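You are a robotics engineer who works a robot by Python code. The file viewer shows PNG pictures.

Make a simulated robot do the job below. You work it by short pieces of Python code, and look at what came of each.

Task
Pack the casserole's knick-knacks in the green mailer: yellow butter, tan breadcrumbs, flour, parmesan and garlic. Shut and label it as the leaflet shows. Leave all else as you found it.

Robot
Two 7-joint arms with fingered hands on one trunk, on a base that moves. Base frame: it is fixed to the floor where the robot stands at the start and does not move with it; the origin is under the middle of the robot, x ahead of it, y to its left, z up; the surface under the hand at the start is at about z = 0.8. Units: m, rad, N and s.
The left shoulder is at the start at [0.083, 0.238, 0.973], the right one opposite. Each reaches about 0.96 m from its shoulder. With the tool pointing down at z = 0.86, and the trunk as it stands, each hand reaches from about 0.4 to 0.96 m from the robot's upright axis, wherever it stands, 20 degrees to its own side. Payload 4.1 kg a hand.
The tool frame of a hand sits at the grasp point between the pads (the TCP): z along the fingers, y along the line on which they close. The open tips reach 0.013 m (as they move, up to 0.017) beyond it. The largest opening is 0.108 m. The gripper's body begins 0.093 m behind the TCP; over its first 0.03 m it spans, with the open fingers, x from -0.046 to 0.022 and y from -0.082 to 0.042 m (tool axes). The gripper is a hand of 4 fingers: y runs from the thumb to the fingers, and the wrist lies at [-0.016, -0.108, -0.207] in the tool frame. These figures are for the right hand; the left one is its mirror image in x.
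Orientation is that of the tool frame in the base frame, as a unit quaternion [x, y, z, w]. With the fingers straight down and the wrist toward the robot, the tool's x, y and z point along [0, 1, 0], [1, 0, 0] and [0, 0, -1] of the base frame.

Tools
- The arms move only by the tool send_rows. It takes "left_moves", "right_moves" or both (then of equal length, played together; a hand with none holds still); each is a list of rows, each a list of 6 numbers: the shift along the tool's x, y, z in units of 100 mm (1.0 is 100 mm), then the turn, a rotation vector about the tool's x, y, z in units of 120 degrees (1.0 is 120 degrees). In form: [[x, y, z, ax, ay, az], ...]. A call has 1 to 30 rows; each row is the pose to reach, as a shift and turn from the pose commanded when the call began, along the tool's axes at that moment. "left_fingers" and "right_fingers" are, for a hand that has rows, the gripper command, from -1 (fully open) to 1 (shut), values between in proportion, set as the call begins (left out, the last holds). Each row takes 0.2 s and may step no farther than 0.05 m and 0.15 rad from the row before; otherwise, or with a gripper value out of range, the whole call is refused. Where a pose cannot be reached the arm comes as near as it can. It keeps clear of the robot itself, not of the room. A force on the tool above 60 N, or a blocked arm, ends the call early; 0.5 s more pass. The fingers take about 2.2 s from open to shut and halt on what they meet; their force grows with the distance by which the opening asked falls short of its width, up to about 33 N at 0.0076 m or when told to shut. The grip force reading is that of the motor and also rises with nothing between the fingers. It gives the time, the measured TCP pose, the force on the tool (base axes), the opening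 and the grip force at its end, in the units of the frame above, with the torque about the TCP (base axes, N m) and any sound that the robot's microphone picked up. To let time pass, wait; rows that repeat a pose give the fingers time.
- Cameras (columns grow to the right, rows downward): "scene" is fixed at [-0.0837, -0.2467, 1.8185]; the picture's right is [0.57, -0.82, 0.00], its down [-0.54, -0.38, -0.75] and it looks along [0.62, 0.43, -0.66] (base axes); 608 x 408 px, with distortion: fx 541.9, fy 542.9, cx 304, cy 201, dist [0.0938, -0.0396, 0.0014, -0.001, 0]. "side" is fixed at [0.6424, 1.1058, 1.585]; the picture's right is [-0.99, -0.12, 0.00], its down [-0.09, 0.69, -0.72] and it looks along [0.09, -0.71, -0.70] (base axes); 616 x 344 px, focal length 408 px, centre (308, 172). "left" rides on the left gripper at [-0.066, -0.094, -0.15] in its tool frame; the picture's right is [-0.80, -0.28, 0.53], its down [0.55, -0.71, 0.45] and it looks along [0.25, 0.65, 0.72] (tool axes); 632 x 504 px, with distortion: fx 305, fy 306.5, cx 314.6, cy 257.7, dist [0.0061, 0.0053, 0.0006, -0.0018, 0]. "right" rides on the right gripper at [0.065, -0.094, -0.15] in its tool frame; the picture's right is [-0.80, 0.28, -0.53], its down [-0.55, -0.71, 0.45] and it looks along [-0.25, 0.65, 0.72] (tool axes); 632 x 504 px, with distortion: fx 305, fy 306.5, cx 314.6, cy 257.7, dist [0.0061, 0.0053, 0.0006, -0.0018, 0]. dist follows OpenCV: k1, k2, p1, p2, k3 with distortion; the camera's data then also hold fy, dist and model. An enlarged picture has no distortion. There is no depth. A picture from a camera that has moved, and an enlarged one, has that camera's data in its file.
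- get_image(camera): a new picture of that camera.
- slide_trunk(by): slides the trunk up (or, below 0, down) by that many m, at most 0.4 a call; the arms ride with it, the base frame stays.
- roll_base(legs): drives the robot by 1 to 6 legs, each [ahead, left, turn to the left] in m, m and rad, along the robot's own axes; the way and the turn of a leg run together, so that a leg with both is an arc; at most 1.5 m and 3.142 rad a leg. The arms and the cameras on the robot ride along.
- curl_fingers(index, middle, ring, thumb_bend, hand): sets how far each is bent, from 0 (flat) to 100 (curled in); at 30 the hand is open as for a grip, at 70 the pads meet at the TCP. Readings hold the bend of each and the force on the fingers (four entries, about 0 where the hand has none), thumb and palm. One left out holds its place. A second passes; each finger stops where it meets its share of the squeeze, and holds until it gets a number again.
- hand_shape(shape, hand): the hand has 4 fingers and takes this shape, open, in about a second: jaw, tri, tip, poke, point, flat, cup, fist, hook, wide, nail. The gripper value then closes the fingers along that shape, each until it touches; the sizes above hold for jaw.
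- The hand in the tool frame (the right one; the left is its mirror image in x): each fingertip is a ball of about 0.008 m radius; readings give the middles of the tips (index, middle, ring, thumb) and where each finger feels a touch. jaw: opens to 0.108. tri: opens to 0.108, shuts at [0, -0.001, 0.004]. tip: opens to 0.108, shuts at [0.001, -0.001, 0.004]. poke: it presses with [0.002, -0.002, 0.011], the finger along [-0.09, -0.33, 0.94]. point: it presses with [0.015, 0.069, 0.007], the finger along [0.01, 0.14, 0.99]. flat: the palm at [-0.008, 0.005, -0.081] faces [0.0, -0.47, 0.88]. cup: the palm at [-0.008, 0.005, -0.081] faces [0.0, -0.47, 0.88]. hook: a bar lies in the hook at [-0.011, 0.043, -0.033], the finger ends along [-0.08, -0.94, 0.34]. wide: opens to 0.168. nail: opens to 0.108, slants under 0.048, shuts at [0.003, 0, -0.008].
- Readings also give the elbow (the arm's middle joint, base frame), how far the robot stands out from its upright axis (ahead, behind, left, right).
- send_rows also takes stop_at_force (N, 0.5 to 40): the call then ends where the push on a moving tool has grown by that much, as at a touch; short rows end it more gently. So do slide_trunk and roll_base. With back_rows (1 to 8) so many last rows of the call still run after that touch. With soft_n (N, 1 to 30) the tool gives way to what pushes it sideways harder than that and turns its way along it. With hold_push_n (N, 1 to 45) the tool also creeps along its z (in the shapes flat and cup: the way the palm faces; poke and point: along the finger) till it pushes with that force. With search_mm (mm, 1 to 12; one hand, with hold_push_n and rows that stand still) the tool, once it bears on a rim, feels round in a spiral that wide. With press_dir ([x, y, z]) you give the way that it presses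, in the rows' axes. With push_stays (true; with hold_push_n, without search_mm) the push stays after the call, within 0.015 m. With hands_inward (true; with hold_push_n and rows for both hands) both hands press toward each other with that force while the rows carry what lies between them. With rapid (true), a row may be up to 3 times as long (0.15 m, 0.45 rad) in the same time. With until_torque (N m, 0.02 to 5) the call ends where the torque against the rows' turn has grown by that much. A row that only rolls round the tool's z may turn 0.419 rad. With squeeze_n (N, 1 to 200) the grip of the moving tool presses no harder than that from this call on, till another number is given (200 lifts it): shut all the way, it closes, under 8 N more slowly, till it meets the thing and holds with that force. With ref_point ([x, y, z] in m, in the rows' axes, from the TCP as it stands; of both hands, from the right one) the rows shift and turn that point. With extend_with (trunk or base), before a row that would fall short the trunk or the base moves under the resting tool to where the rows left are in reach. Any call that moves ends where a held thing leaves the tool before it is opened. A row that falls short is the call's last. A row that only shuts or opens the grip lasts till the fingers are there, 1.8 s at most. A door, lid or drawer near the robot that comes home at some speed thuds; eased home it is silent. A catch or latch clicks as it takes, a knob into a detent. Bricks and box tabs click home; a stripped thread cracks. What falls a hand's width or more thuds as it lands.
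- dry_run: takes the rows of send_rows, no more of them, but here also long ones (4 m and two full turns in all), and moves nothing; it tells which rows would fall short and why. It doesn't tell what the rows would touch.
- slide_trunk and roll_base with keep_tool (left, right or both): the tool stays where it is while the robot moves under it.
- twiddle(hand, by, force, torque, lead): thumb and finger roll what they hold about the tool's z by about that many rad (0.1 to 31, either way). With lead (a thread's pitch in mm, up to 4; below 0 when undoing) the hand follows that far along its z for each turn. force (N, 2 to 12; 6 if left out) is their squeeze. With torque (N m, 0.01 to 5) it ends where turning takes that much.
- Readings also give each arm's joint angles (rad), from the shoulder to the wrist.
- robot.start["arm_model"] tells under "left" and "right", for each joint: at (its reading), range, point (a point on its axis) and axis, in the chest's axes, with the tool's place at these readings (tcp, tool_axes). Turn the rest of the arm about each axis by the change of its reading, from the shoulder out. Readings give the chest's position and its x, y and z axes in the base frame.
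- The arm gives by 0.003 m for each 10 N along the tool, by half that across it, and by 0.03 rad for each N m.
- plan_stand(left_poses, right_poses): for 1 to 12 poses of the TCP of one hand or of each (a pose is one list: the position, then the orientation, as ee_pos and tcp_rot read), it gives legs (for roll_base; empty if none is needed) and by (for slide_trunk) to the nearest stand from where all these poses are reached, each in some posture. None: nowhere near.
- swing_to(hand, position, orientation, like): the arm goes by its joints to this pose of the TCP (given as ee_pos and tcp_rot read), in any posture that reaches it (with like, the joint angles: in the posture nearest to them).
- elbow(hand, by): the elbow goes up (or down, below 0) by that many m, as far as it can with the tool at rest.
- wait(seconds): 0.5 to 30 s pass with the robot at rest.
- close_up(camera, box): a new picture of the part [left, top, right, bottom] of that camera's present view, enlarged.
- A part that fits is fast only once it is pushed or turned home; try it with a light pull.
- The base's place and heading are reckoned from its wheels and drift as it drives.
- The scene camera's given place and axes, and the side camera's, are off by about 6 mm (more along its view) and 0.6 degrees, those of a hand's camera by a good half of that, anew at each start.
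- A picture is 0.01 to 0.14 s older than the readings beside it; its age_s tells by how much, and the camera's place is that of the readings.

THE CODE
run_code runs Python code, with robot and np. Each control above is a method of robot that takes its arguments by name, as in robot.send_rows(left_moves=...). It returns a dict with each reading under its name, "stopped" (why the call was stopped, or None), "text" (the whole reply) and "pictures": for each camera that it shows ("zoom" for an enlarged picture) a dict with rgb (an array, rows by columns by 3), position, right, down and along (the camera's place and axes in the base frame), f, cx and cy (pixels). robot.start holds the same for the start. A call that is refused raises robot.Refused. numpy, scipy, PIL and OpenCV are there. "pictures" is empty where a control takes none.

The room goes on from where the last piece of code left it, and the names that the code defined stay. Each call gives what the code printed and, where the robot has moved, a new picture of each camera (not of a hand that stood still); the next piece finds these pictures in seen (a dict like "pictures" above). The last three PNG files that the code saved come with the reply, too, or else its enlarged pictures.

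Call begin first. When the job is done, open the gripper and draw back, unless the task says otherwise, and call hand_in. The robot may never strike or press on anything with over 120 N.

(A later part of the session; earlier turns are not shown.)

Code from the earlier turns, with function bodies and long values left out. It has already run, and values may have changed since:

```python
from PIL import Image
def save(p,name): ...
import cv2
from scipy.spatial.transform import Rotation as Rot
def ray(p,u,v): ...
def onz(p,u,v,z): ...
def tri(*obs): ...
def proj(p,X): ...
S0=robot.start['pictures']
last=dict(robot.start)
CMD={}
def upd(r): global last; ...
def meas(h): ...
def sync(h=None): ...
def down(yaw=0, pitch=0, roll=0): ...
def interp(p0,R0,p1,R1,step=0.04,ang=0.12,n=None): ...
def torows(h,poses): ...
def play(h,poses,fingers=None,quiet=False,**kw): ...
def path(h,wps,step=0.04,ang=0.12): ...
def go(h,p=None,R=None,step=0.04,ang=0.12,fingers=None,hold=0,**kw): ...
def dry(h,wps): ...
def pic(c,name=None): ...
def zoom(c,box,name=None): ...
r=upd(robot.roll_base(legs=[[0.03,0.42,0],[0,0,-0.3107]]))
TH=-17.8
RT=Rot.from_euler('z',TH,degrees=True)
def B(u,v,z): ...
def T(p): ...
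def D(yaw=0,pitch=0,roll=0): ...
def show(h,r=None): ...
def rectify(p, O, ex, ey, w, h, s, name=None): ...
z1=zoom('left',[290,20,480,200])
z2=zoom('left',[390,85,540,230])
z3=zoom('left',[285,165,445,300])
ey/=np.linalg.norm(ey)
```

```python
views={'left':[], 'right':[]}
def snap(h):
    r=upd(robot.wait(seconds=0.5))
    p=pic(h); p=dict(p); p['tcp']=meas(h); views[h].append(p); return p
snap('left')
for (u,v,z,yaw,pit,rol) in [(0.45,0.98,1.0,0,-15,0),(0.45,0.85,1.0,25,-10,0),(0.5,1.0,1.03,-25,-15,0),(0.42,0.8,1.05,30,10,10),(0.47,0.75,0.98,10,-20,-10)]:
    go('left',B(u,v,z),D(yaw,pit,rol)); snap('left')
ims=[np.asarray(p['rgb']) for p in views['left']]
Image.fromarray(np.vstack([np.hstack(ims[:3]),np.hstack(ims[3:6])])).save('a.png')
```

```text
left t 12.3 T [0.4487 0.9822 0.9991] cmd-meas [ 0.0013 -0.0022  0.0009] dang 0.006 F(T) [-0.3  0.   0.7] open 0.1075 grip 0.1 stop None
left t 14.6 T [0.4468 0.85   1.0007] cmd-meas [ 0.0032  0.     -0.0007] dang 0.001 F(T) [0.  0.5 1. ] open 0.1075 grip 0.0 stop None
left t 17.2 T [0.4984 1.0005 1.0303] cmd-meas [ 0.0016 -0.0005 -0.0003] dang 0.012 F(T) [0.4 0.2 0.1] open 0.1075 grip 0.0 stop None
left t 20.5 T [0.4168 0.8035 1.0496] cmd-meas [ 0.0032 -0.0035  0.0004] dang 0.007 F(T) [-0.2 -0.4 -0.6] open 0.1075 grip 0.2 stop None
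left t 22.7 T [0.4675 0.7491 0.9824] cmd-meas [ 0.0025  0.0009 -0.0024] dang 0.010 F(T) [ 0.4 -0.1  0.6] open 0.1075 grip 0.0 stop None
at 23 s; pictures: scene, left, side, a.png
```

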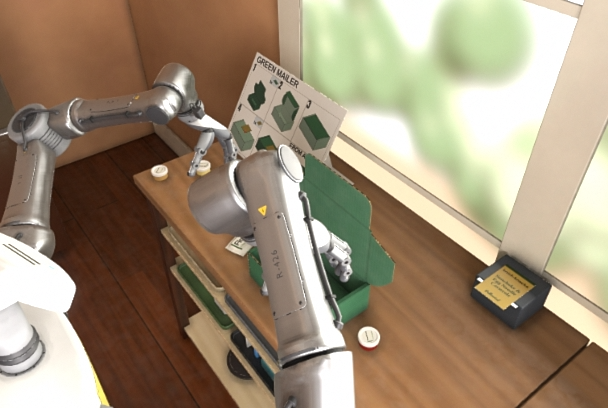

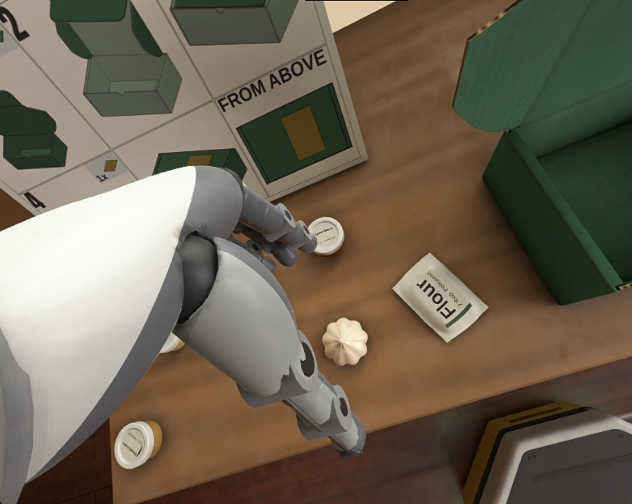

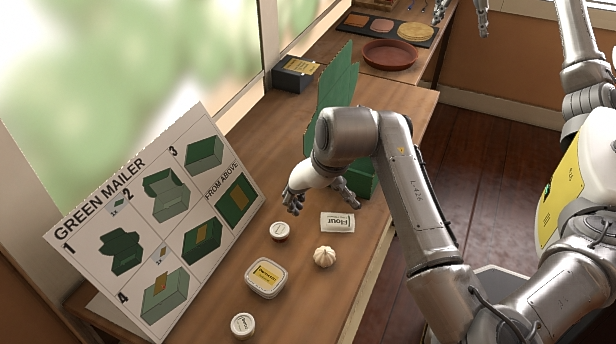

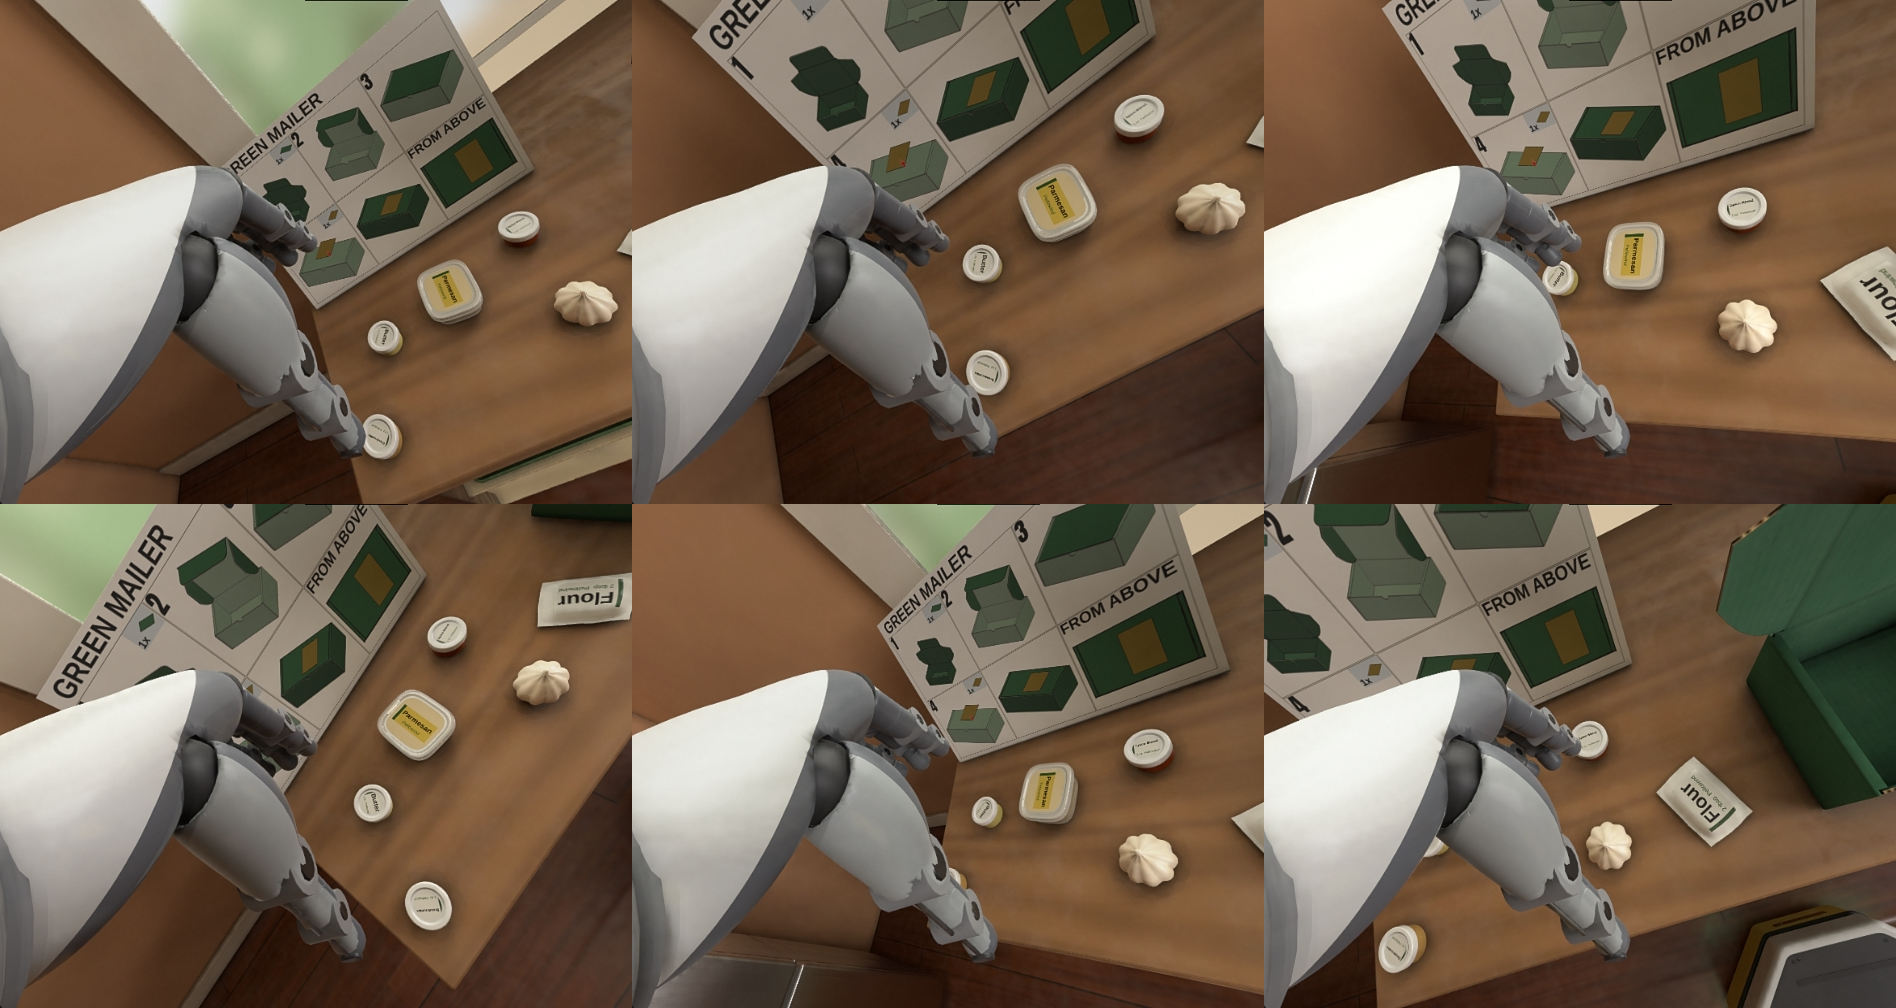

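```python
from scipy.optimize import least_squares
def handmask(h):
    m=np.zeros((504,632),np.uint8)
    poly=np.array([(0,222),(190,158),(235,160),(300,205),(328,240),(300,280),(325,365),(372,440),(355,465),(240,410),(180,335),(60,504),(0,504)])
    if h=='right': poly=poly*[-1,1]+[632,0]
    cv2.fillPoly(m,[poly.astype(np.int32)],255); return cv2.dilate(m,np.ones((11,11),np.uint8))
def planetracks(V,h,O,ex,ey,w,hh,s=1500,half=14,srch=14,thr=0.8):
    O=np.array(O,float);ex=np.array(ex,float);ey=np.array(ey,float)
    ims=[];ms=[]
    for p in V:
        ims.append(cv2.cvtColor(rectify(p,O,ex,ey,w,hh,s),cv2.COLOR_RGB2GRAY))
        q=dict(p); q['rgb']=np.dstack([255-handmask(h)]*3); ms.append(cv2.erode(rectify(q,O,ex,ey,w,hh,s)[...,0],np.ones((2*half+9,2*half+9),np.uint8),borderValue=0)>250)
    tr=[];used=[]
    for i in range(len(V)):
        c=cv2.goodFeaturesToTrack(cv2.GaussianBlur(ims[i],(0,0),1.5),80,0.05,20,mask=ms[i].astype(np.uint8),blockSize=9)
        if c is None: continue
        for x,y in c[:,0].astype(int):
            if any(np.hypot(x-a,y-b)<18 for a,b in used): continue
            k=half+srch
            if x<k or y<k or x>=ims[i].shape[1]-k or y>=ims[i].shape[0]-k: continue
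            t=ims[i][y-half:y+half+1,x-half:x+half+1]; o={}
            for j in range(len(V)):
                if not ms[j][y,x]: continue
                M=cv2.matchTemplate(ims[j][y-k:y+k+1,x-k:x+k+1],t,cv2.TM_CCOEFF_NORMED)
                _,mx,_,(a,b)=cv2.minMaxLoc(M)
                if mx<thr or a in(0,2*srch) or b in(0,2*srch): continue
                da=0.5*(M[b,a-1]-M[b,a+1])/(M[b,a-1]-2*M[b,a]+M[b,a+1]); db=0.5*(M[b-1,a]-M[b+1,a])/(M[b-1,a]-2*M[b,a]+M[b+1,a])
                X=O+ex*(x+a+da-srch)/s+ey*(y+b+db-srch)/s
                o[j]=proj(V[j],RT.apply(X))[0]
            if len(o)>=3: tr.append(o); used.append((x,y))
    return tr
def corr(p,x):
    q=dict(p); Rm=np.array([p['right'],p['down'],p['along']]).T
    U,_,Vt=np.linalg.svd(Rm); Rm=U@Vt
    q['position']=np.array(p['position'])+Rm@x[:3]
    Rn=Rm@Rot.from_rotvec(x[3:6]).as_matrix()
    q['right'],q['down'],q['along']=Rn.T
    return q
def calib(V,tr):
    nr=[{j:ray({**V[j],'position':[0,0,0],'right':[1,0,0],'down':[0,1,0],'along':[0,0,1]},*uv)[1] for j,uv in o.items()} for o in tr]
    def res(x,prior=True):
        Q=[corr(p,x) for p in V]; Rs=[np.array([q['right'],q['down'],q['along']]).T for q in Q]; out=[]
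        for o in nr:
            A=np.zeros((3,3));b=np.zeros(3);L=[]
            for j,d in o.items():
                d=Rs[j]@d; M=np.eye(3)-np.outer(d,d);A+=M;b+=M@Q[j]['position'];L.append((M,Q[j]['position']))
            X=np.linalg.solve(A,b)
            for M,o_ in L: out+=list(M@(X-o_)/np.linalg.norm(X-o_)*305)
        if prior: out+=list(x[:3]/0.003*2)+list(x[3:]/0.006*2)
        return np.array(out)
    s=least_squares(res,np.zeros(6),loss='soft_l1',f_scale=0.5,x_scale=0.003)
    print('rms',np.sqrt((res(np.zeros(6),False)**2).mean()),'->',np.sqrt((res(s.x,False)**2).mean()),'x',s.x)
    return s.x
V=views['left']
tr=planetracks(V,'left',[0.8234,1.07,1.064],[0,-1,0],ey,0.43,0.30)
print(len(tr),np.bincount([len(o) for o in tr]))
XC={'left':calib(V,tr),'right':np.zeros(6)}
```

```text
64 [ 0  0  0 26 17 17  4]
rms 0.5193576956054744 -> 0.38347500675431423 x [ 0.0004 -0.      0.0024 -0.0055 -0.0027 -0.0074]
at 23 s; pictures: none, as the robot has not moved
```

```python
Q=[corr(p,XC['left']) for p in views['left']]
def tt(*obs):
    X,e=tri(*obs); return T(X),np.round(np.array(e)*1000,1)
print('butter',tt((Q[0],384,337),(Q[1],982-632,263),(Q[3],372,803-504),(Q[4],985-632,811-504)))
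print('bread',tt((Q[0],379,436),(Q[1],987-632,373),(Q[3],428,906-504),(Q[5],1398-1264,948-504)))
print('parm',tt((Q[0],449,288),(Q[1],1057-632,201),(Q[2],1634-1264,256),(Q[3],415,724-504),(Q[4],1047-632,792-504)))
print('garlic tip',tt((Q[0],584,291),(Q[1],1214-632,199),(Q[2],1745-1264,323),(Q[3],544,674-504),(Q[4],1144-632,848-504)))
print('spice',tt((Q[0],519,225),(Q[1],1139-632,116),(Q[2],1742-1264,208),(Q[3],447,634-504)))
def topview(p,u0,u1,v0,v1,z,s=2000,grid=0.02,name=None):
    im=rectify(p,[u1,v1,z],[0,-1,0],[-1,0,0],v1-v0,u1-u0,s).copy()
    ov=im.copy()
    for u in np.arange(np.ceil(u0/grid)*grid,u1,grid):
        y=int(round((u1-u)*s)); cv2.line(ov,(0,y),(im.shape[1],y),(0,255,255),1); cv2.putText(im,'%.2f'%u,(2,y-2),0,0.4,(255,255,0),1);cv2.putText(ov,'%.2f'%u,(2,y-2),0,0.4,(255,255,0),1)
    for v in np.arange(np.ceil(v0/grid)*grid,v1,grid):
        x=int(round((v1-v)*s)); cv2.line(ov,(x,0),(x,im.shape[0]),(0,255,255),1); cv2.putText(im,'%.2f'%v,(x+2,12),0,0.4,(255,255,0),1); cv2.putText(ov,'%.2f'%v,(x+2,12),0,0.4,(255,255,0),1)
    im=cv2.addWeighted(im,0.7,ov,0.3,0)
    if name: Image.fromarray(im).save(name)
    return im
topview(Q[1],0.38,0.66,0.68,1.1,0.822,2200,name='a.png')
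topview(Q[5],0.38,0.66,0.5,0.84,0.80,2200,name='b.png')
```

```text
butter (array([0.5418, 0.9803, 0.8182]), array([1.7, 0.4, 1.3, 1.3]))
bread (array([0.427 , 1.0341, 0.8246]), array([1.9, 0.6, 1.7, 0.5]))
parm (array([0.5514, 0.8678, 0.8269]), array([3.6, 1. , 1.9, 2.3, 1.9]))
garlic tip (array([0.4647, 0.7606, 0.833 ]), array([4.2, 1. , 4.2, 3.1, 3.9]))
spice (array([0.5851, 0.7459, 0.8241]), array([3.1, 0.9, 0.5, 1.8]))
at 23 s; pictures: a.png, b.png
```

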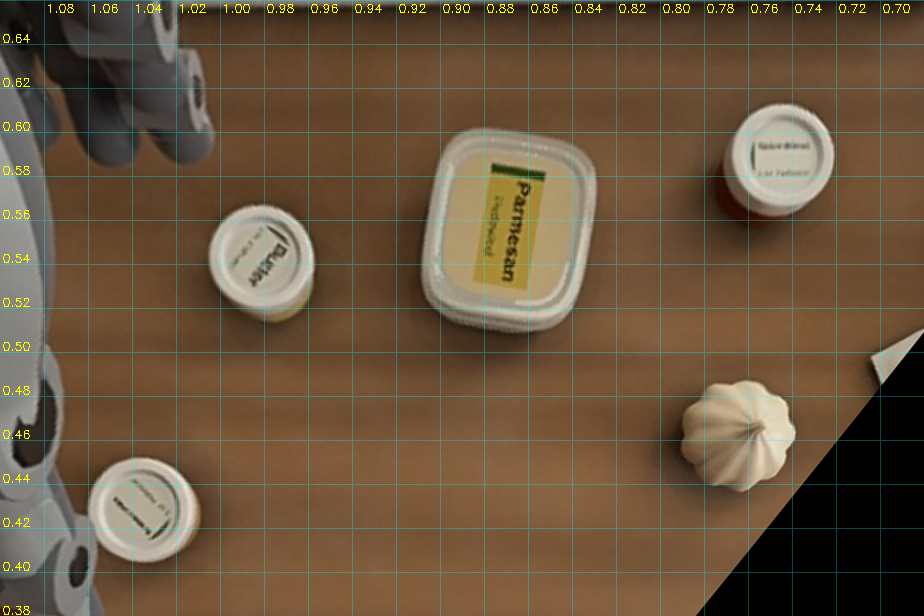

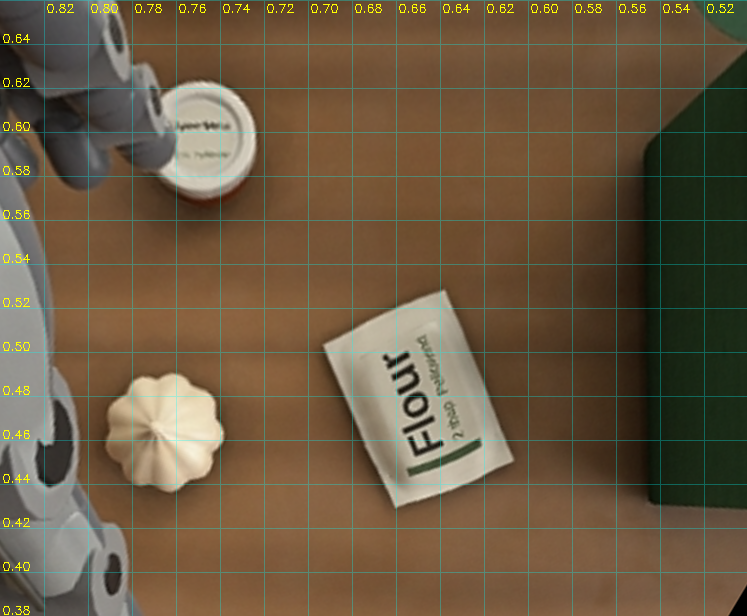

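```python
go('left',B(0.42,0.72,1.02),D(-50,-5,0)); snap('left')
for (u,v,z,yaw,pit,rol) in [(0.42,0.22,1.05,20,0,0),(0.45,0.12,1.0,55,-5,0),(0.55,0.02,1.0,0,-5,0),(0.62,-0.02,0.98,20,-15,0),(0.58,0.05,0.98,-25,-10,0),(0.55,-0.08,0.97,35,5,0)]:
    go('right',B(u,v,z),D(yaw,pit,rol)); snap('right')
ims=[np.asarray(p['rgb']) for p in views['right']]
Image.fromarray(np.vstack([np.hstack(ims[:3]),np.hstack(ims[3:6])])).save('a.png')
```

```text
left t 25.3 T [0.4166 0.7211 1.0223] cmd-meas [ 0.0034 -0.0011 -0.0023] dang 0.008 F(T) [0.  0.2 0.8] open 0.1075 grip 0.1 stop None
right t 27.4 T [0.4199 0.2199 1.0495] cmd-meas [0.0001 0.0001 0.0005] dang 0.003 F(T) [0.3 0.2 0.7] open 0.1076 grip 0.1 stop None
SHORT? time_s: 29.5
left_ee_pos: [0.6175, 0.558, 1.0214]
left_tcp_rot: [0.98, 0.194, -0.009, -0.044]
left_wrist_force: [-0.1, 0.3, -0.3]
left_moment: [-0.03, -0.04, -0.02]
left_opening: 0.1075
left_grasp_force: 0.0
left_shape: jaw
left_bend: [30.0, 30.0, 30.0, 30.0]
left_finger forces: [0.1, 0.1, 0.0, 0.0, 0.0, 0.1]
left_fingertips: [[-0.0088, 0.061, 0.0036], [0.0101, 0.0614, 0.0041], [0.0281, 0.0621, -0
right t 29.5 T [0.4347 0.1772 1.0237] cmd-meas [0. 0. 0.] dang 0.000 F(T) [ 1.2 -0.2  0.3] open 0.1076 grip 0.1 stop None
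right t 31.7 T [0.5509 0.0179 1.0029] cmd-meas [-0.0009  0.0021 -0.0029] dang 0.010 F(T) [-0.9 -0.3 -0.5] open 0.1076 grip 0.1 stop None
SHORT? time_s: 32.9
left_ee_pos: [0.617, 0.5582, 1.0209]
left_tcp_rot: [0.98, 0.193, -0.008, -0.044]
left_wrist_force: [-0.6, 0.5, -0.6]
left_moment: [0.01, -0.02, 0.02]
left_opening: 0.1075
left_grasp_force: 0.2
left_shape: jaw
left_bend: [30.0, 30.0, 30.0, 30.0]
left_finger forces: [0.0, 0.0, 0.0, 0.0, 0.0, 0.0]
left_fingertips: [[-0.0088, 0.061, 0.0036], [0.0101, 0.0614, 0.0041], [0.0281, 0.0621, -0.0
right t 32.9 T [0.5648 0.0098 0.9992] cmd-meas [0. 0. 0.] dang 0.000 F(T) [-0.1  0.4  0. ] open 0.1076 grip 0.0 stop None
right t 34.9 T [0.5824 0.05   0.9793] cmd-meas [-0.0024 -0.      0.0007] dang 0.004 F(T) [-0.4  1.  -0.1] open 0.1076 grip 0.0 stop None
SHORT? time_s: 37.0
left_ee_pos: [0.619, 0.5578, 1.0218]
left_tcp_rot: [0.98, 0.193, -0.008, -0.044]
left_wrist_force: [0.3, -0.2, -0.7]
left_moment: [0.04, 0.0, -0.03]
left_opening: 0.1075
left_grasp_force: 0.1
left_shape: jaw
left_bend: [30.0, 30.0, 30.0, 30.0]
left_finger forces: [0.1, 0.1, 0.0, 0.1, 0.1, 0.0]
left_fingertips: [[-0.0088, 0.061, 0.0036], [0.0101, 0.0614, 0.0041], [0.0281, 0.0621, -0.00
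right t 37.0 T [ 0.5651 -0.0145  0.9741] cmd-meas [0. 0. 0.] dang 0.000 F(T) [-0.5 -0.8  0. ] open 0.1076 grip 0.2 stop None
at 37 s; pictures: scene, right, left, side, a.png
```

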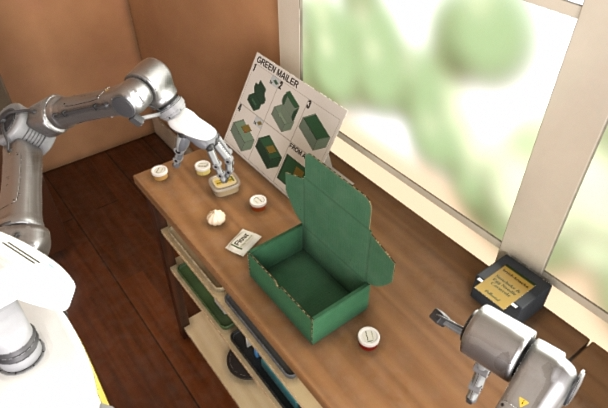

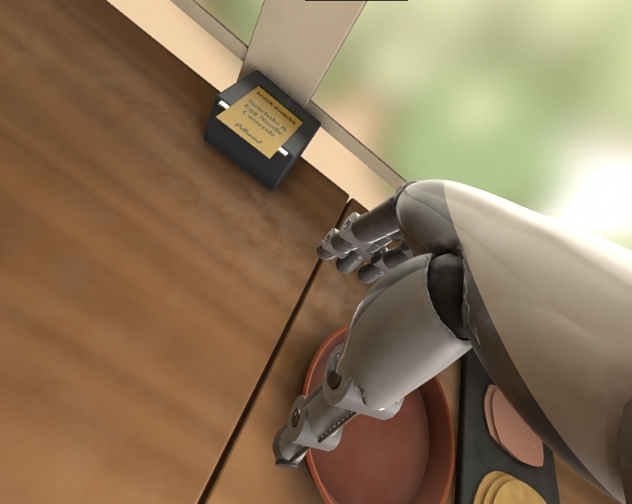

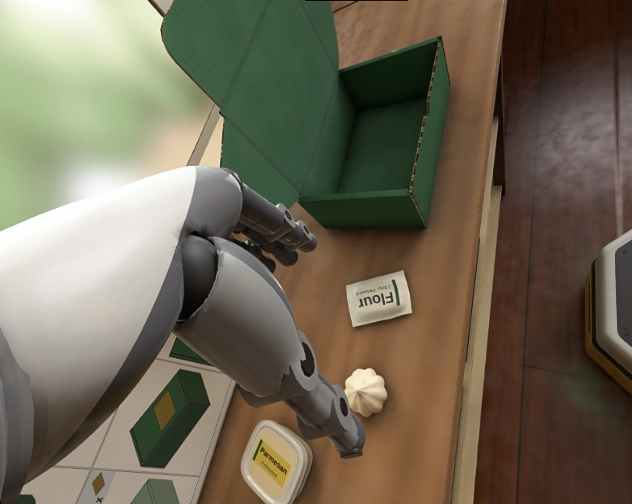

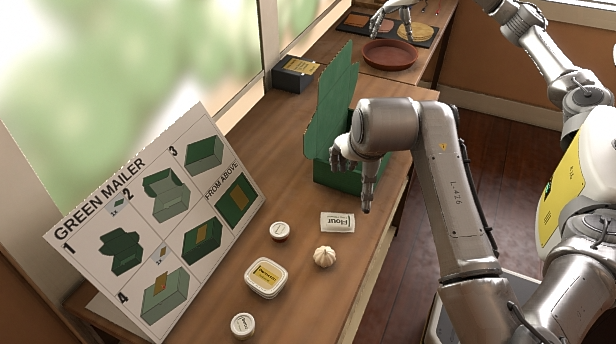

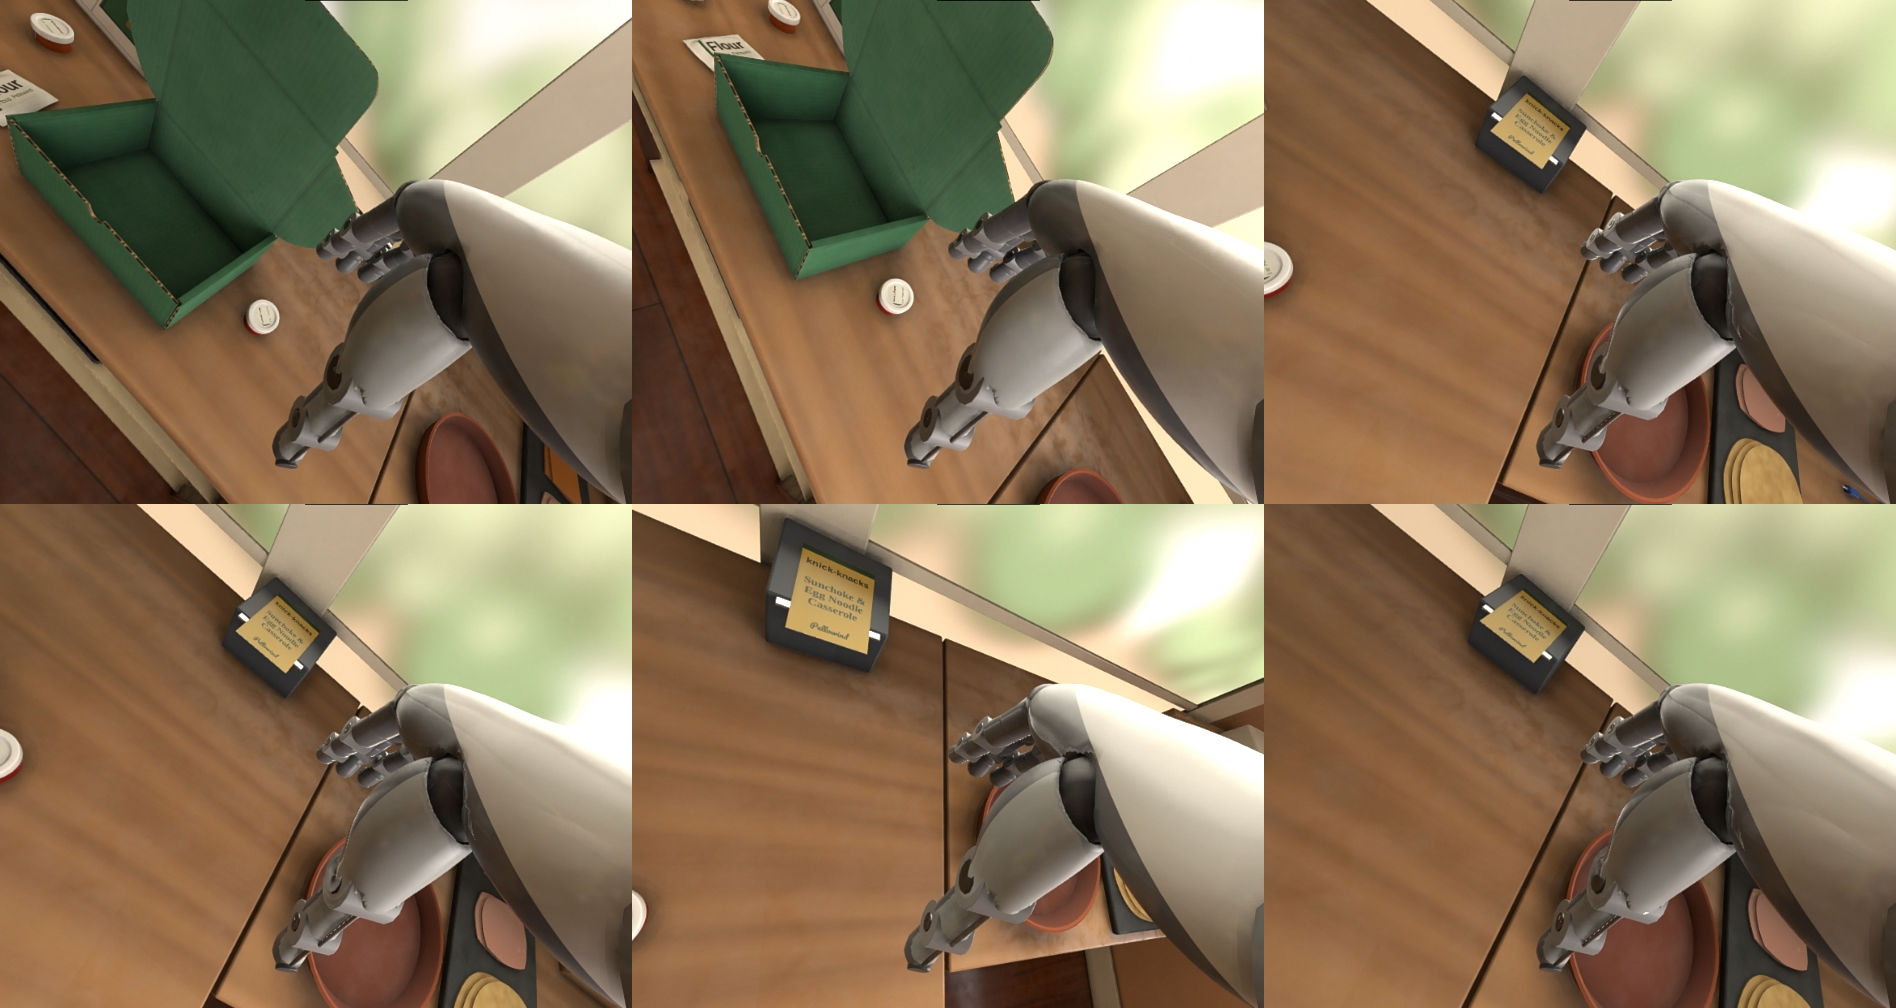

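```python
print(last['right_joint angles'],last['right_elbow'],last['left_joint angles'],last['chest position'],last['trunk travel left (down, up)'])
dry('right',[(B(0.55,-0.08,0.97),D(35,5,0))])
AM=robot.start['arm_model']
def fk(h,q,full=False):
    m=AM[h]; Rr=np.eye(3); t=np.zeros(3); pts=[];axs=[]
    for i in range(7):
        a=np.array(m['axis'][i]);a/=np.linalg.norm(a); p=np.array(m['point'][i])
        pts.append(Rr@p+t); axs.append(Rr@a)
        Ri=Rot.from_rotvec(a*(q[i]-m['at'][i])).as_matrix()
        t=t+Rr@(p-Ri@p); Rr=Rr@Ri
    C=np.array(last['chest axes']).T; c=np.array(last['chest position'])
    P=C@(Rr@np.array(m['tcp'])+t)+c; Rm=C@Rr@np.array(m['tool_axes']).T
    if full: return P,Rm,np.array(pts)@C.T+c,np.array(axs)@C.T
    return P,Rm
for h in('left','right'):
    P,Rm=fk(h,last[h+'_joint angles']); print(P-meas(h)[0],(Rot.from_matrix(Rm).inv()*meas(h)[1]).magnitude())
def ik(h,p,R,q0,it=80,dz=0):
    q=np.array(q0,float); lo,hi=np.array(AM[h]['range']).T; lo=lo+0.03;hi=hi-0.03
    p=np.array(p)-[0,0,dz]
    for k in range(it):
        P,Rm,pts,axs=fk(h,q,True)
        e=np.r_[p-P,0.3*(R*Rot.from_matrix(Rm).inv()).as_rotvec()]
        if np.linalg.norm(e)<3e-4: return q,True
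        J=np.vstack([np.cross(axs,P-pts).T,0.3*axs.T])
        for _ in range(3):
            dq=J.T@np.linalg.solve(J@J.T+4e-4*np.eye(6),e)
            bad=((q<=lo)&(dq<0))|((q>=hi)&(dq>0))
            if not bad.any(): break
            J[:,bad]=0
        dq*=min(1,0.3/(np.abs(dq).max()+1e-9)); q=np.clip(q+dq,lo,hi)
    return q,False
def sols(h,p,R,n=40,dz=0,show_=True):
    lo,hi=np.array(AM[h]['range']).T; out=[]; rng=np.random.default_rng(0)
    for i in range(n):
        q,ok=ik(h,p,R,rng.uniform(lo,hi),dz=dz)
        if ok: out.append((np.minimum(q-lo,hi-q).min(),q))
    out.sort(key=lambda a:-a[0])
    if show_:
        for m,q in out[:8]: print('margin %.2f'%m,q.round(2),'elbow',T(fk(h,q,True)[2][3]).round(2))
    return out
sols('right',B(0.55,-0.08,0.97),D(35,5,0));
```

```text
[1.201, 1.382, -0.63, 1.299, -1.648, 1.454, -3.005] [0.1319, -0.1859, 1.033] [1.428, 1.552, -0.735, 2.066, 2.035, -1.398, 0.119] [0.0363, 0.4347, 0.971] [-0.474, 0.466]
right hand would fall short: row 1 (row 1: joint 7 at its end (1 is at the shoulder); short by 0.067 m and 0.559 rad; another posture of the arm reaches the last pose; with extend_with the robot looks for a place from which the rows are in reach)
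right fingertips at the last pose, as now bent (base frame): [[0.555, -0.217, 0.971], [0.561, -0.234, 0.971], [0.566, -0.252, 0.975], [0.443, -0.268, 0.962]]
[-0.0046  0.0003  0.003 ] 0.003105466527762552
[-0.0033  0.0008  0.0027] 0.004646965416995201
margin 0.76 [ 1.17  1.55 -0.73  1.49  1.94 -1.25 -0.32] elbow [ 0.13 -0.16  1.06]
margin 0.75 [ 1.55  1.62 -1.27  1.49  2.11 -1.1  -0.4 ] elbow [ 0.12 -0.15  1.1 ]
margin 0.66 [ 1.42  1.57 -1.29  1.12 -0.87  1.17  2.35] elbow [ 0.13 -0.15  1.08]
margin 0.55 [ 0.94  1.39 -0.29  1.49  1.73 -1.45 -0.26] elbow [ 0.16 -0.16  1.  ]
margin 0.54 [ 1.04  1.42 -0.54  1.07 -1.26  1.41  2.46] elbow [ 0.16 -0.15  1.01]
margin 0.50 [ 0.98  1.33 -0.32  1.06 -1.42  1.51  2.48] elbow [ 0.18 -0.15  0.99]
margin 0.43 [ 0.96  1.28 -0.19  1.06 -1.53  1.58  2.49] elbow [ 0.19 -0.14  0.98]
margin 0.39 [ 0.95  1.24 -0.11  1.05 -1.59  1.62  2.49] elbow [ 0.19 -0.14  0.97]
at 37 s; pictures: scene, side
```

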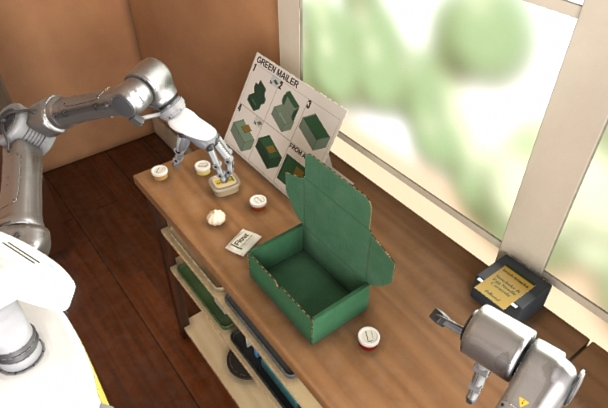

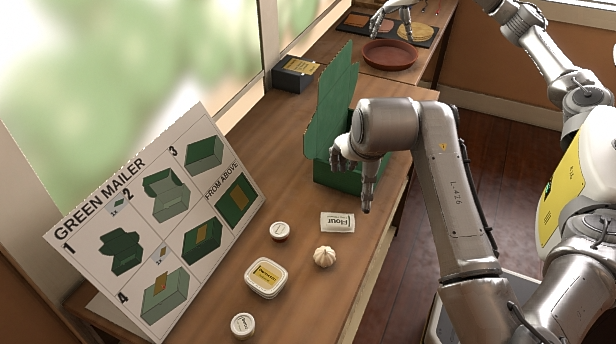

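```python
go('right',B(0.38,-0.08,1.12),D(-15,10))
s=sols('right',B(0.38,-0.08,1.12),D(20,15))
try:
    r=upd(robot.swing_to(hand='right',position=list(B(0.38,-0.08,1.12)),orientation=list(D(20,15).as_quat()),like=[1.4,1.55,-0.8,2.0,1.9,-1.5,-0.3])); sync('right'); show('right',r); print(last['right_joint angles'])
except robot.Refused as e: print('refused',e)
```

```text
right t 39.3 T [ 0.3812 -0.0786  1.1196] cmd-meas [-0.0012 -0.0014  0.0004] dang 0.007 F(T) [-0.6 -0.2  0.7] open 0.1076 grip 0.2 stop None
margin 0.51 [ 1.62  2.06 -0.99  1.9   2.09 -1.17  0.04] elbow [-0.06 -0.17  1.11]
margin 0.47 [ 1.28  2.1  -0.7   1.88  2.17 -1.11 -0.01] elbow [-0.07 -0.16  1.13]
margin 0.46 [ 1.25  2.1  -0.68  1.87  2.18 -1.11 -0.01] elbow [-0.07 -0.16  1.13]
margin 0.45 [ 1.18  2.12 -0.63  1.87  2.2  -1.09 -0.03] elbow [-0.07 -0.16  1.14]
margin 0.37 [ 2.6   2.05 -1.86  1.92  1.94 -1.3   0.1 ] elbow [-0.03 -0.18  1.08]
margin 0.35 [2.62 0.51 1.91 1.93 1.39 1.6  1.09] elbow [0.17 0.19 1.34]
margin 0.35 [ 0.53  1.54  0.54  1.87  1.76 -1.66  0.22] elbow [ 0.06 -0.19  1.  ]
margin 0.31 [2.54 0.48 1.85 1.93 1.44 1.69 1.07] elbow [0.2  0.19 1.32]
right t 44.0 T [ 0.3792 -0.0798  1.1199] cmd-meas [0. 0. 0.] dang 0.000 F(T) [-0.5  0.5 -0.4] open 0.1076 grip 0.1 stop None
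[0.991, 2.187, -0.517, 1.852, 2.311, -1.023, -0.105]
at 44 s; pictures: scene, right, side
```

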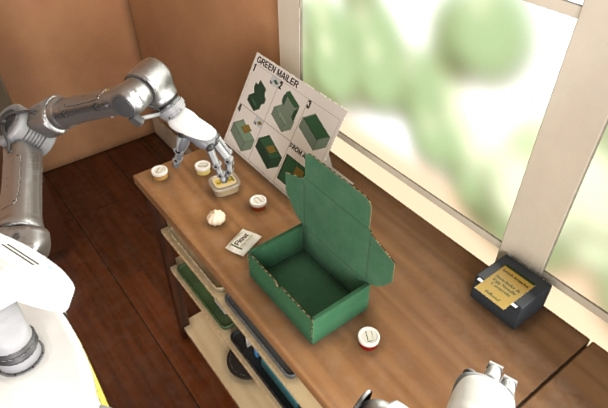

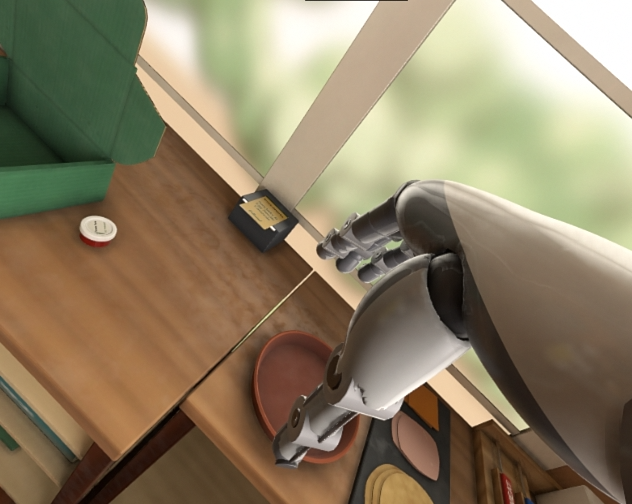

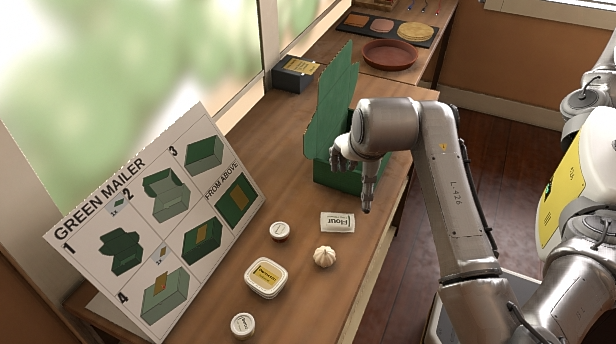

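```python
zl=zoom('left',[150,0,470,255],'a.png')
zs=zoom('scene',[200,145,440,350],'b.png')
zr=zoom('right',[0,0,280,225],'c.png')
```

```text
at 44 s; pictures: a.png, b.png, c.png
```

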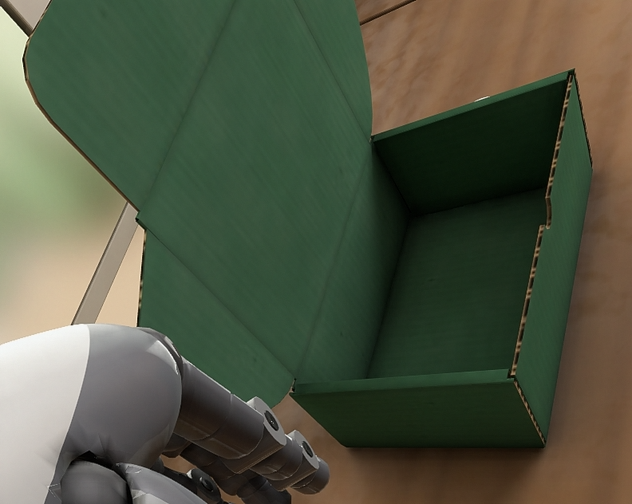

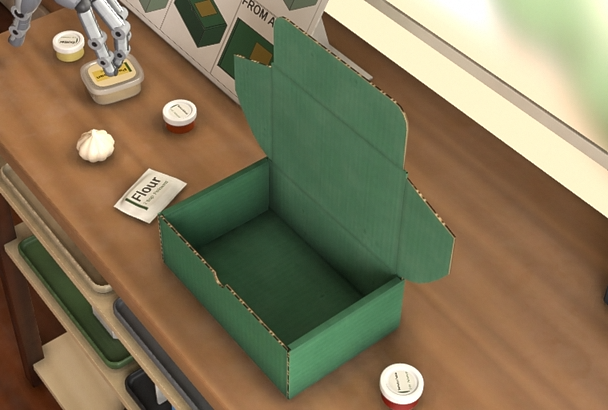

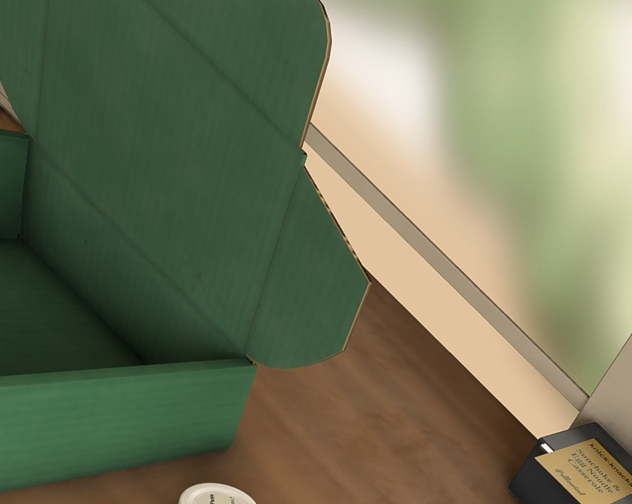

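```python
VR=views['right']
print('label corners',tt((VR[2],1491-1264,131),(VR[4],784-632,627-504),(VR[5],1479-1264,626-504)),tt((VR[2],1537-1264,169),(VR[4],867-632,654-504),(VR[5],1534-1264,663-504)),tt((VR[2],1525-1264,89),(VR[4],802-632,547-504),(VR[5],1521-1264,590-504)),tt((VR[2],1570-1264,119),(VR[4],875-632,565-504),(VR[5],1568-1264,619-504)))
ZL=corr(zl,XC['left']); Q=[corr(p,XC['left']) for p in views['left']]
print('FL top',tt((ZL,513,378),(VR[0],9,116),(VR[1],715-632,54)))
print('FR top',tt((ZL,574,69),(VR[0],180,303),(VR[1],811-632,248)))
print('FR bot',tt((ZL,592,168),(VR[0],165,328),(VR[1],798-632,279)))
print('FL bot',tt((ZL,545,448),(Q[5],1824-1264,809-504)))
print('BL bot',tt((ZL,346,447),(Q[5],1747-1264,681-504)))
print('BL top',tt((ZL,291,394),(VR[0],156,99),(VR[1],849-632,72),(Q[5],1768-1264,635-504)))
print('BR top',tt((ZL,372,137),(VR[0],277,239),(VR[1],927-632,219),(zr,256,364)))
print('lid R top',tt((VR[0],335,154),(VR[1],1001-632,122),(zr,306,153)))
print('R flap tip1',tt((zs,456,236),(zr,371,282)),'tip2',tt((zs,448,275),(zr,345,350)))
print('lid L top',tt((zs,270,66),(ZL,137,220)))
print('L flap tip1',tt((zs,235,56),(Q[5],1733-1264,542-504)),'tip2',tt((zs,237,93),(Q[5],1717-1264,610-504)))
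print('scene vs hand: FL top',T(onz(zs,159,216,0.87)),'FR',T(onz(zs,289,350,0.87)),'BR',T(onz(zs,404,281,0.87)))
```

```text
label corners (array([0.7846, 0.1667, 0.8584]), array([1.7, 0.4, 1.9])) (array([0.7731, 0.0882, 0.8714]), array([4.9, 2.2, 2.7])) (array([0.8801, 0.1672, 0.8738]), array([2.7, 1.5, 2. ])) (array([0.8916, 0.0927, 0.8791]), array([2.7, 4.1, 1.7]))
FL top (array([0.4267, 0.5455, 0.8866]), array([2.7, 1. , 2.2]))
FR top (array([0.4308, 0.2993, 0.8858]), array([2.4, 1.8, 2. ]))
FR bot (array([0.4313, 0.2984, 0.802 ]), array([3. , 2.6, 1.7]))
FL bot (array([0.4315, 0.543 , 0.7964]), array([0.4, 0.4]))
BL bot (array([0.5938, 0.5447, 0.7963]), array([0.5, 0.5]))
BL top (array([0.5887, 0.549 , 0.8849]), array([1.2, 2.4, 1.5, 3. ]))
BR top (array([0.5887, 0.3001, 0.8828]), array([5.3, 2.5, 1.8, 2.6]))
lid R top (array([0.585 , 0.3113, 1.0404]), array([2.5, 3.6, 1.2]))
R flap tip1 (array([0.5814, 0.2217, 1.0133]), array([8.8, 8.8])) tip2 (array([0.5707, 0.2136, 0.9692]), array([7.6, 7.6]))
lid L top (array([0.5949, 0.5286, 1.0325]), array([4.6, 4.6]))
L flap tip1 (array([0.5972, 0.6026, 0.997 ]), array([2.4, 2.4])) tip2 (array([0.5986, 0.6018, 0.9377]), array([2.5, 2.5]))
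scene vs hand: FL top [0.4338 0.538  0.87  ] FR [0.4375 0.2904 0.87  ] BR [0.5985 0.2866 0.87  ]
at 44 s; pictures: none, as the robot has not moved
```

```python
def hs(h,shape):
    r=upd(robot.hand_shape(shape=shape,hand=h)); print(shape,np.array(r[h+'_fingertips']).tolist(),r[h+'_bend']); return r
def fing(h,val,n=1,**kw):
    r=play(h,[CMD[h]]*n,fingers=val,**kw); print('  tips',np.round(r[h+'_fingertips'],4).tolist(),'bend',r[h+'_bend'],'ff',r[h+'_finger forces']); return r
def op(w): return float(np.clip(1-2*w/0.108,-1,1))
def tipsT(h):
    p,R=meas(h); return T(p+R.apply(np.array(last[h+'_fingertips'])))
go('left',B(0.44,0.88,0.93),D(0,0))
hs('left','tri')
fing('left',op(0.06),3)
go('left',B(0.44,0.88,0.83),D(0,0))
r=go('left',B(0.44,0.88,0.79),None,step=0.002,stop_at_force=2.0)
print(tipsT('left'),r['left_finger forces'])
go('left',B(0.44,0.88,0.84),D(0,0))
```

```text
left t 46.2 T [0.4355 0.8812 0.9314] cmd-meas [ 0.0045 -0.0012 -0.0014] dang 0.005 F(T) [-0.3  0.1 -0.5] open 0.1075 grip 0.0 stop None
tri [[-0.0097, 0.0615, 0.0041], [0.0101, 0.0614, 0.0041], [0.0266, -0.0077, -0.0574], [0.0069, -0.0605, 0.0021]] [30.0, 30.0, 93.0, 31.0]
left t 48.8 T [0.4355 0.8817 0.9316] cmd-meas [ 0.0045 -0.0017 -0.0016] dang 0.003 F(T) [-0.7 -0.8 -1. ] open 0.0587 grip 0.0 stop None
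  tips [[-0.0087, 0.0372, 0.0041], [0.0103, 0.0373, 0.0037], [0.0271, -0.0077, -0.0599], [0.0036, -0.0386, 0.0026]] bend [48.0, 48.0, 95.0, 49.0] ff [0.0, 0.1, 0.0, 0.1, 0.0, 0.0]
left t 49.9 T [0.4373 0.8799 0.8301] cmd-meas [ 0.0027  0.0001 -0.0001] dang 0.004 F(T) [ 0.8 -0.1 -0.2] open 0.0588 grip 0.1 stop None
left t 52.6 T [0.4368 0.8799 0.8136] cmd-meas [0. 0. 0.] dang 0.000 F(T) [ 0.3 -0.6  0. ] open 0.0602 grip 0.2 stop stopped in row 11 (left hand): the force on the tool changed by as much as was asked; the commanded pose now lies on the row's line, as far along as the tool got
[[0.4752 0.8711 0.8096]
 [0.4736 0.8891 0.8092]
 [0.4291 0.9071 0.8734]
 [0.3982 0.8834 0.811 ]] [0.1, 0.3, 0.0, 0.0, 0.0, 0.0]
left t 53.9 T [0.4409 0.8804 0.8386] cmd-meas [-0.0009 -0.0004  0.0014] dang 0.003 F(T) [ 0.6 -0.8  0.7] open 0.0601 grip 0.0 stop None
at 54 s; pictures: scene, left, side
```

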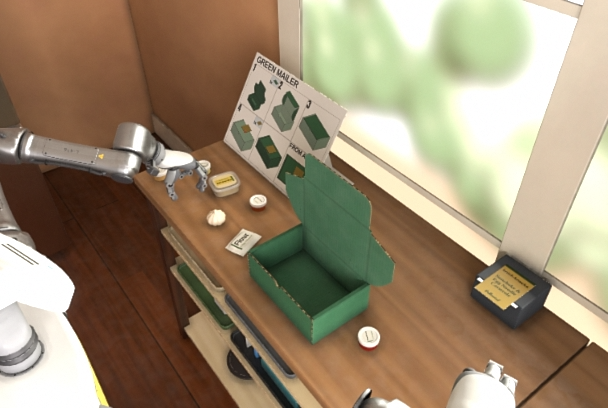

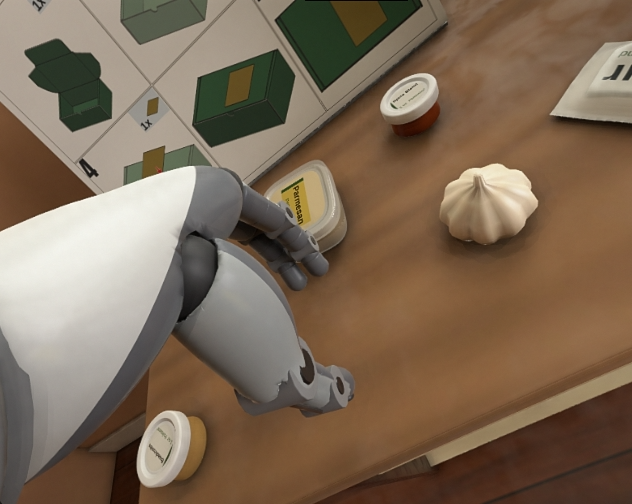

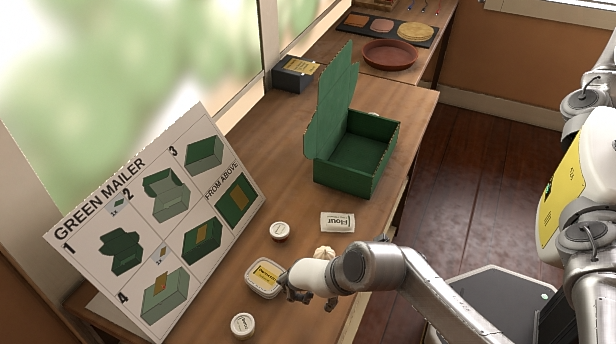

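```python
p=snap('left')
V=views['left']
tr=planetracks(V,'left',[0.8234,1.07,1.064],[0,-1,0],ey,0.43,0.30)
print(len(tr)); x2=calib(V,tr)
def tipsoverlay(h,name,x=None,box=None):
    box=box or ([230,190,400,460] if h=='left' else [240,190,410,480])
    z=zoom(h,box); im=np.ascontiguousarray(z['rgb']).copy()
    P,R=meas(h); tp=P+R.apply(np.array(last[h+'_fingertips']))
    for q,c in((z,(255,0,0)),(corr(z,XC[h] if x is None else x),(0,255,0))):
        for X,uv in zip(tp,proj(q,tp)):
            cv2.circle(im,tuple(int(round(a)) for a in uv),int(round(q['f']*0.008/((X-q['position'])@q['along']))),c,1)
    Image.fromarray(im).save(name)
tipsoverlay('left','a.png',x2)
for x in (np.zeros(6),XC['left'],x2):
    Q=[corr(p,x) for p in V]
    print('garlic tip',tt((Q[0],584,291),(Q[1],1214-632,199),(Q[2],1745-1264,323),(Q[3],544,674-504),(Q[4],1144-632,848-504),(Q[7],478,175)))
    print('bread',tt((Q[0],379,436),(Q[1],987-632,373),(Q[3],428,906-504),(Q[5],1398-1264,948-504),(Q[7],160,448)))
    print('corner',tt((Q[3],455,989-504),(Q[2],1497-1264,413)))
```

```text
67
rms 0.5202752148219009 -> 0.3834352408416101 x [-0.0015  0.0009  0.0034 -0.0039  0.0002 -0.0031]
garlic tip (array([0.4631, 0.7595, 0.8364]), array([2.7, 1.3, 3.6, 4.3, 4.7, 2.1]))
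bread (array([0.4276, 1.0342, 0.8258]), array([1.8, 0.7, 1.9, 3. , 2. ]))
corner (array([0.3665, 1.0887, 0.801 ]), array([1.9, 1.9]))
garlic tip (array([0.4646, 0.7608, 0.8349]), array([3.5, 1.6, 4.2, 3.6, 4.3, 2. ]))
bread (array([0.4266, 1.0343, 0.8243]), array([2.3, 0.1, 1.3, 0.9, 1.9]))
corner (array([0.3649, 1.0887, 0.7988]), array([0.9, 0.9]))
garlic tip (array([0.464 , 0.7627, 0.835 ]), array([3.3, 1.6, 4.2, 3.3, 4.2, 2.3]))
bread (array([0.4278, 1.0363, 0.8237]), array([1.9, 0.6, 1.1, 1.4, 1.7]))
corner (array([0.366 , 1.0909, 0.7982]), array([0.6, 0.6]))
at 54 s; pictures: scene, side, a.png
```

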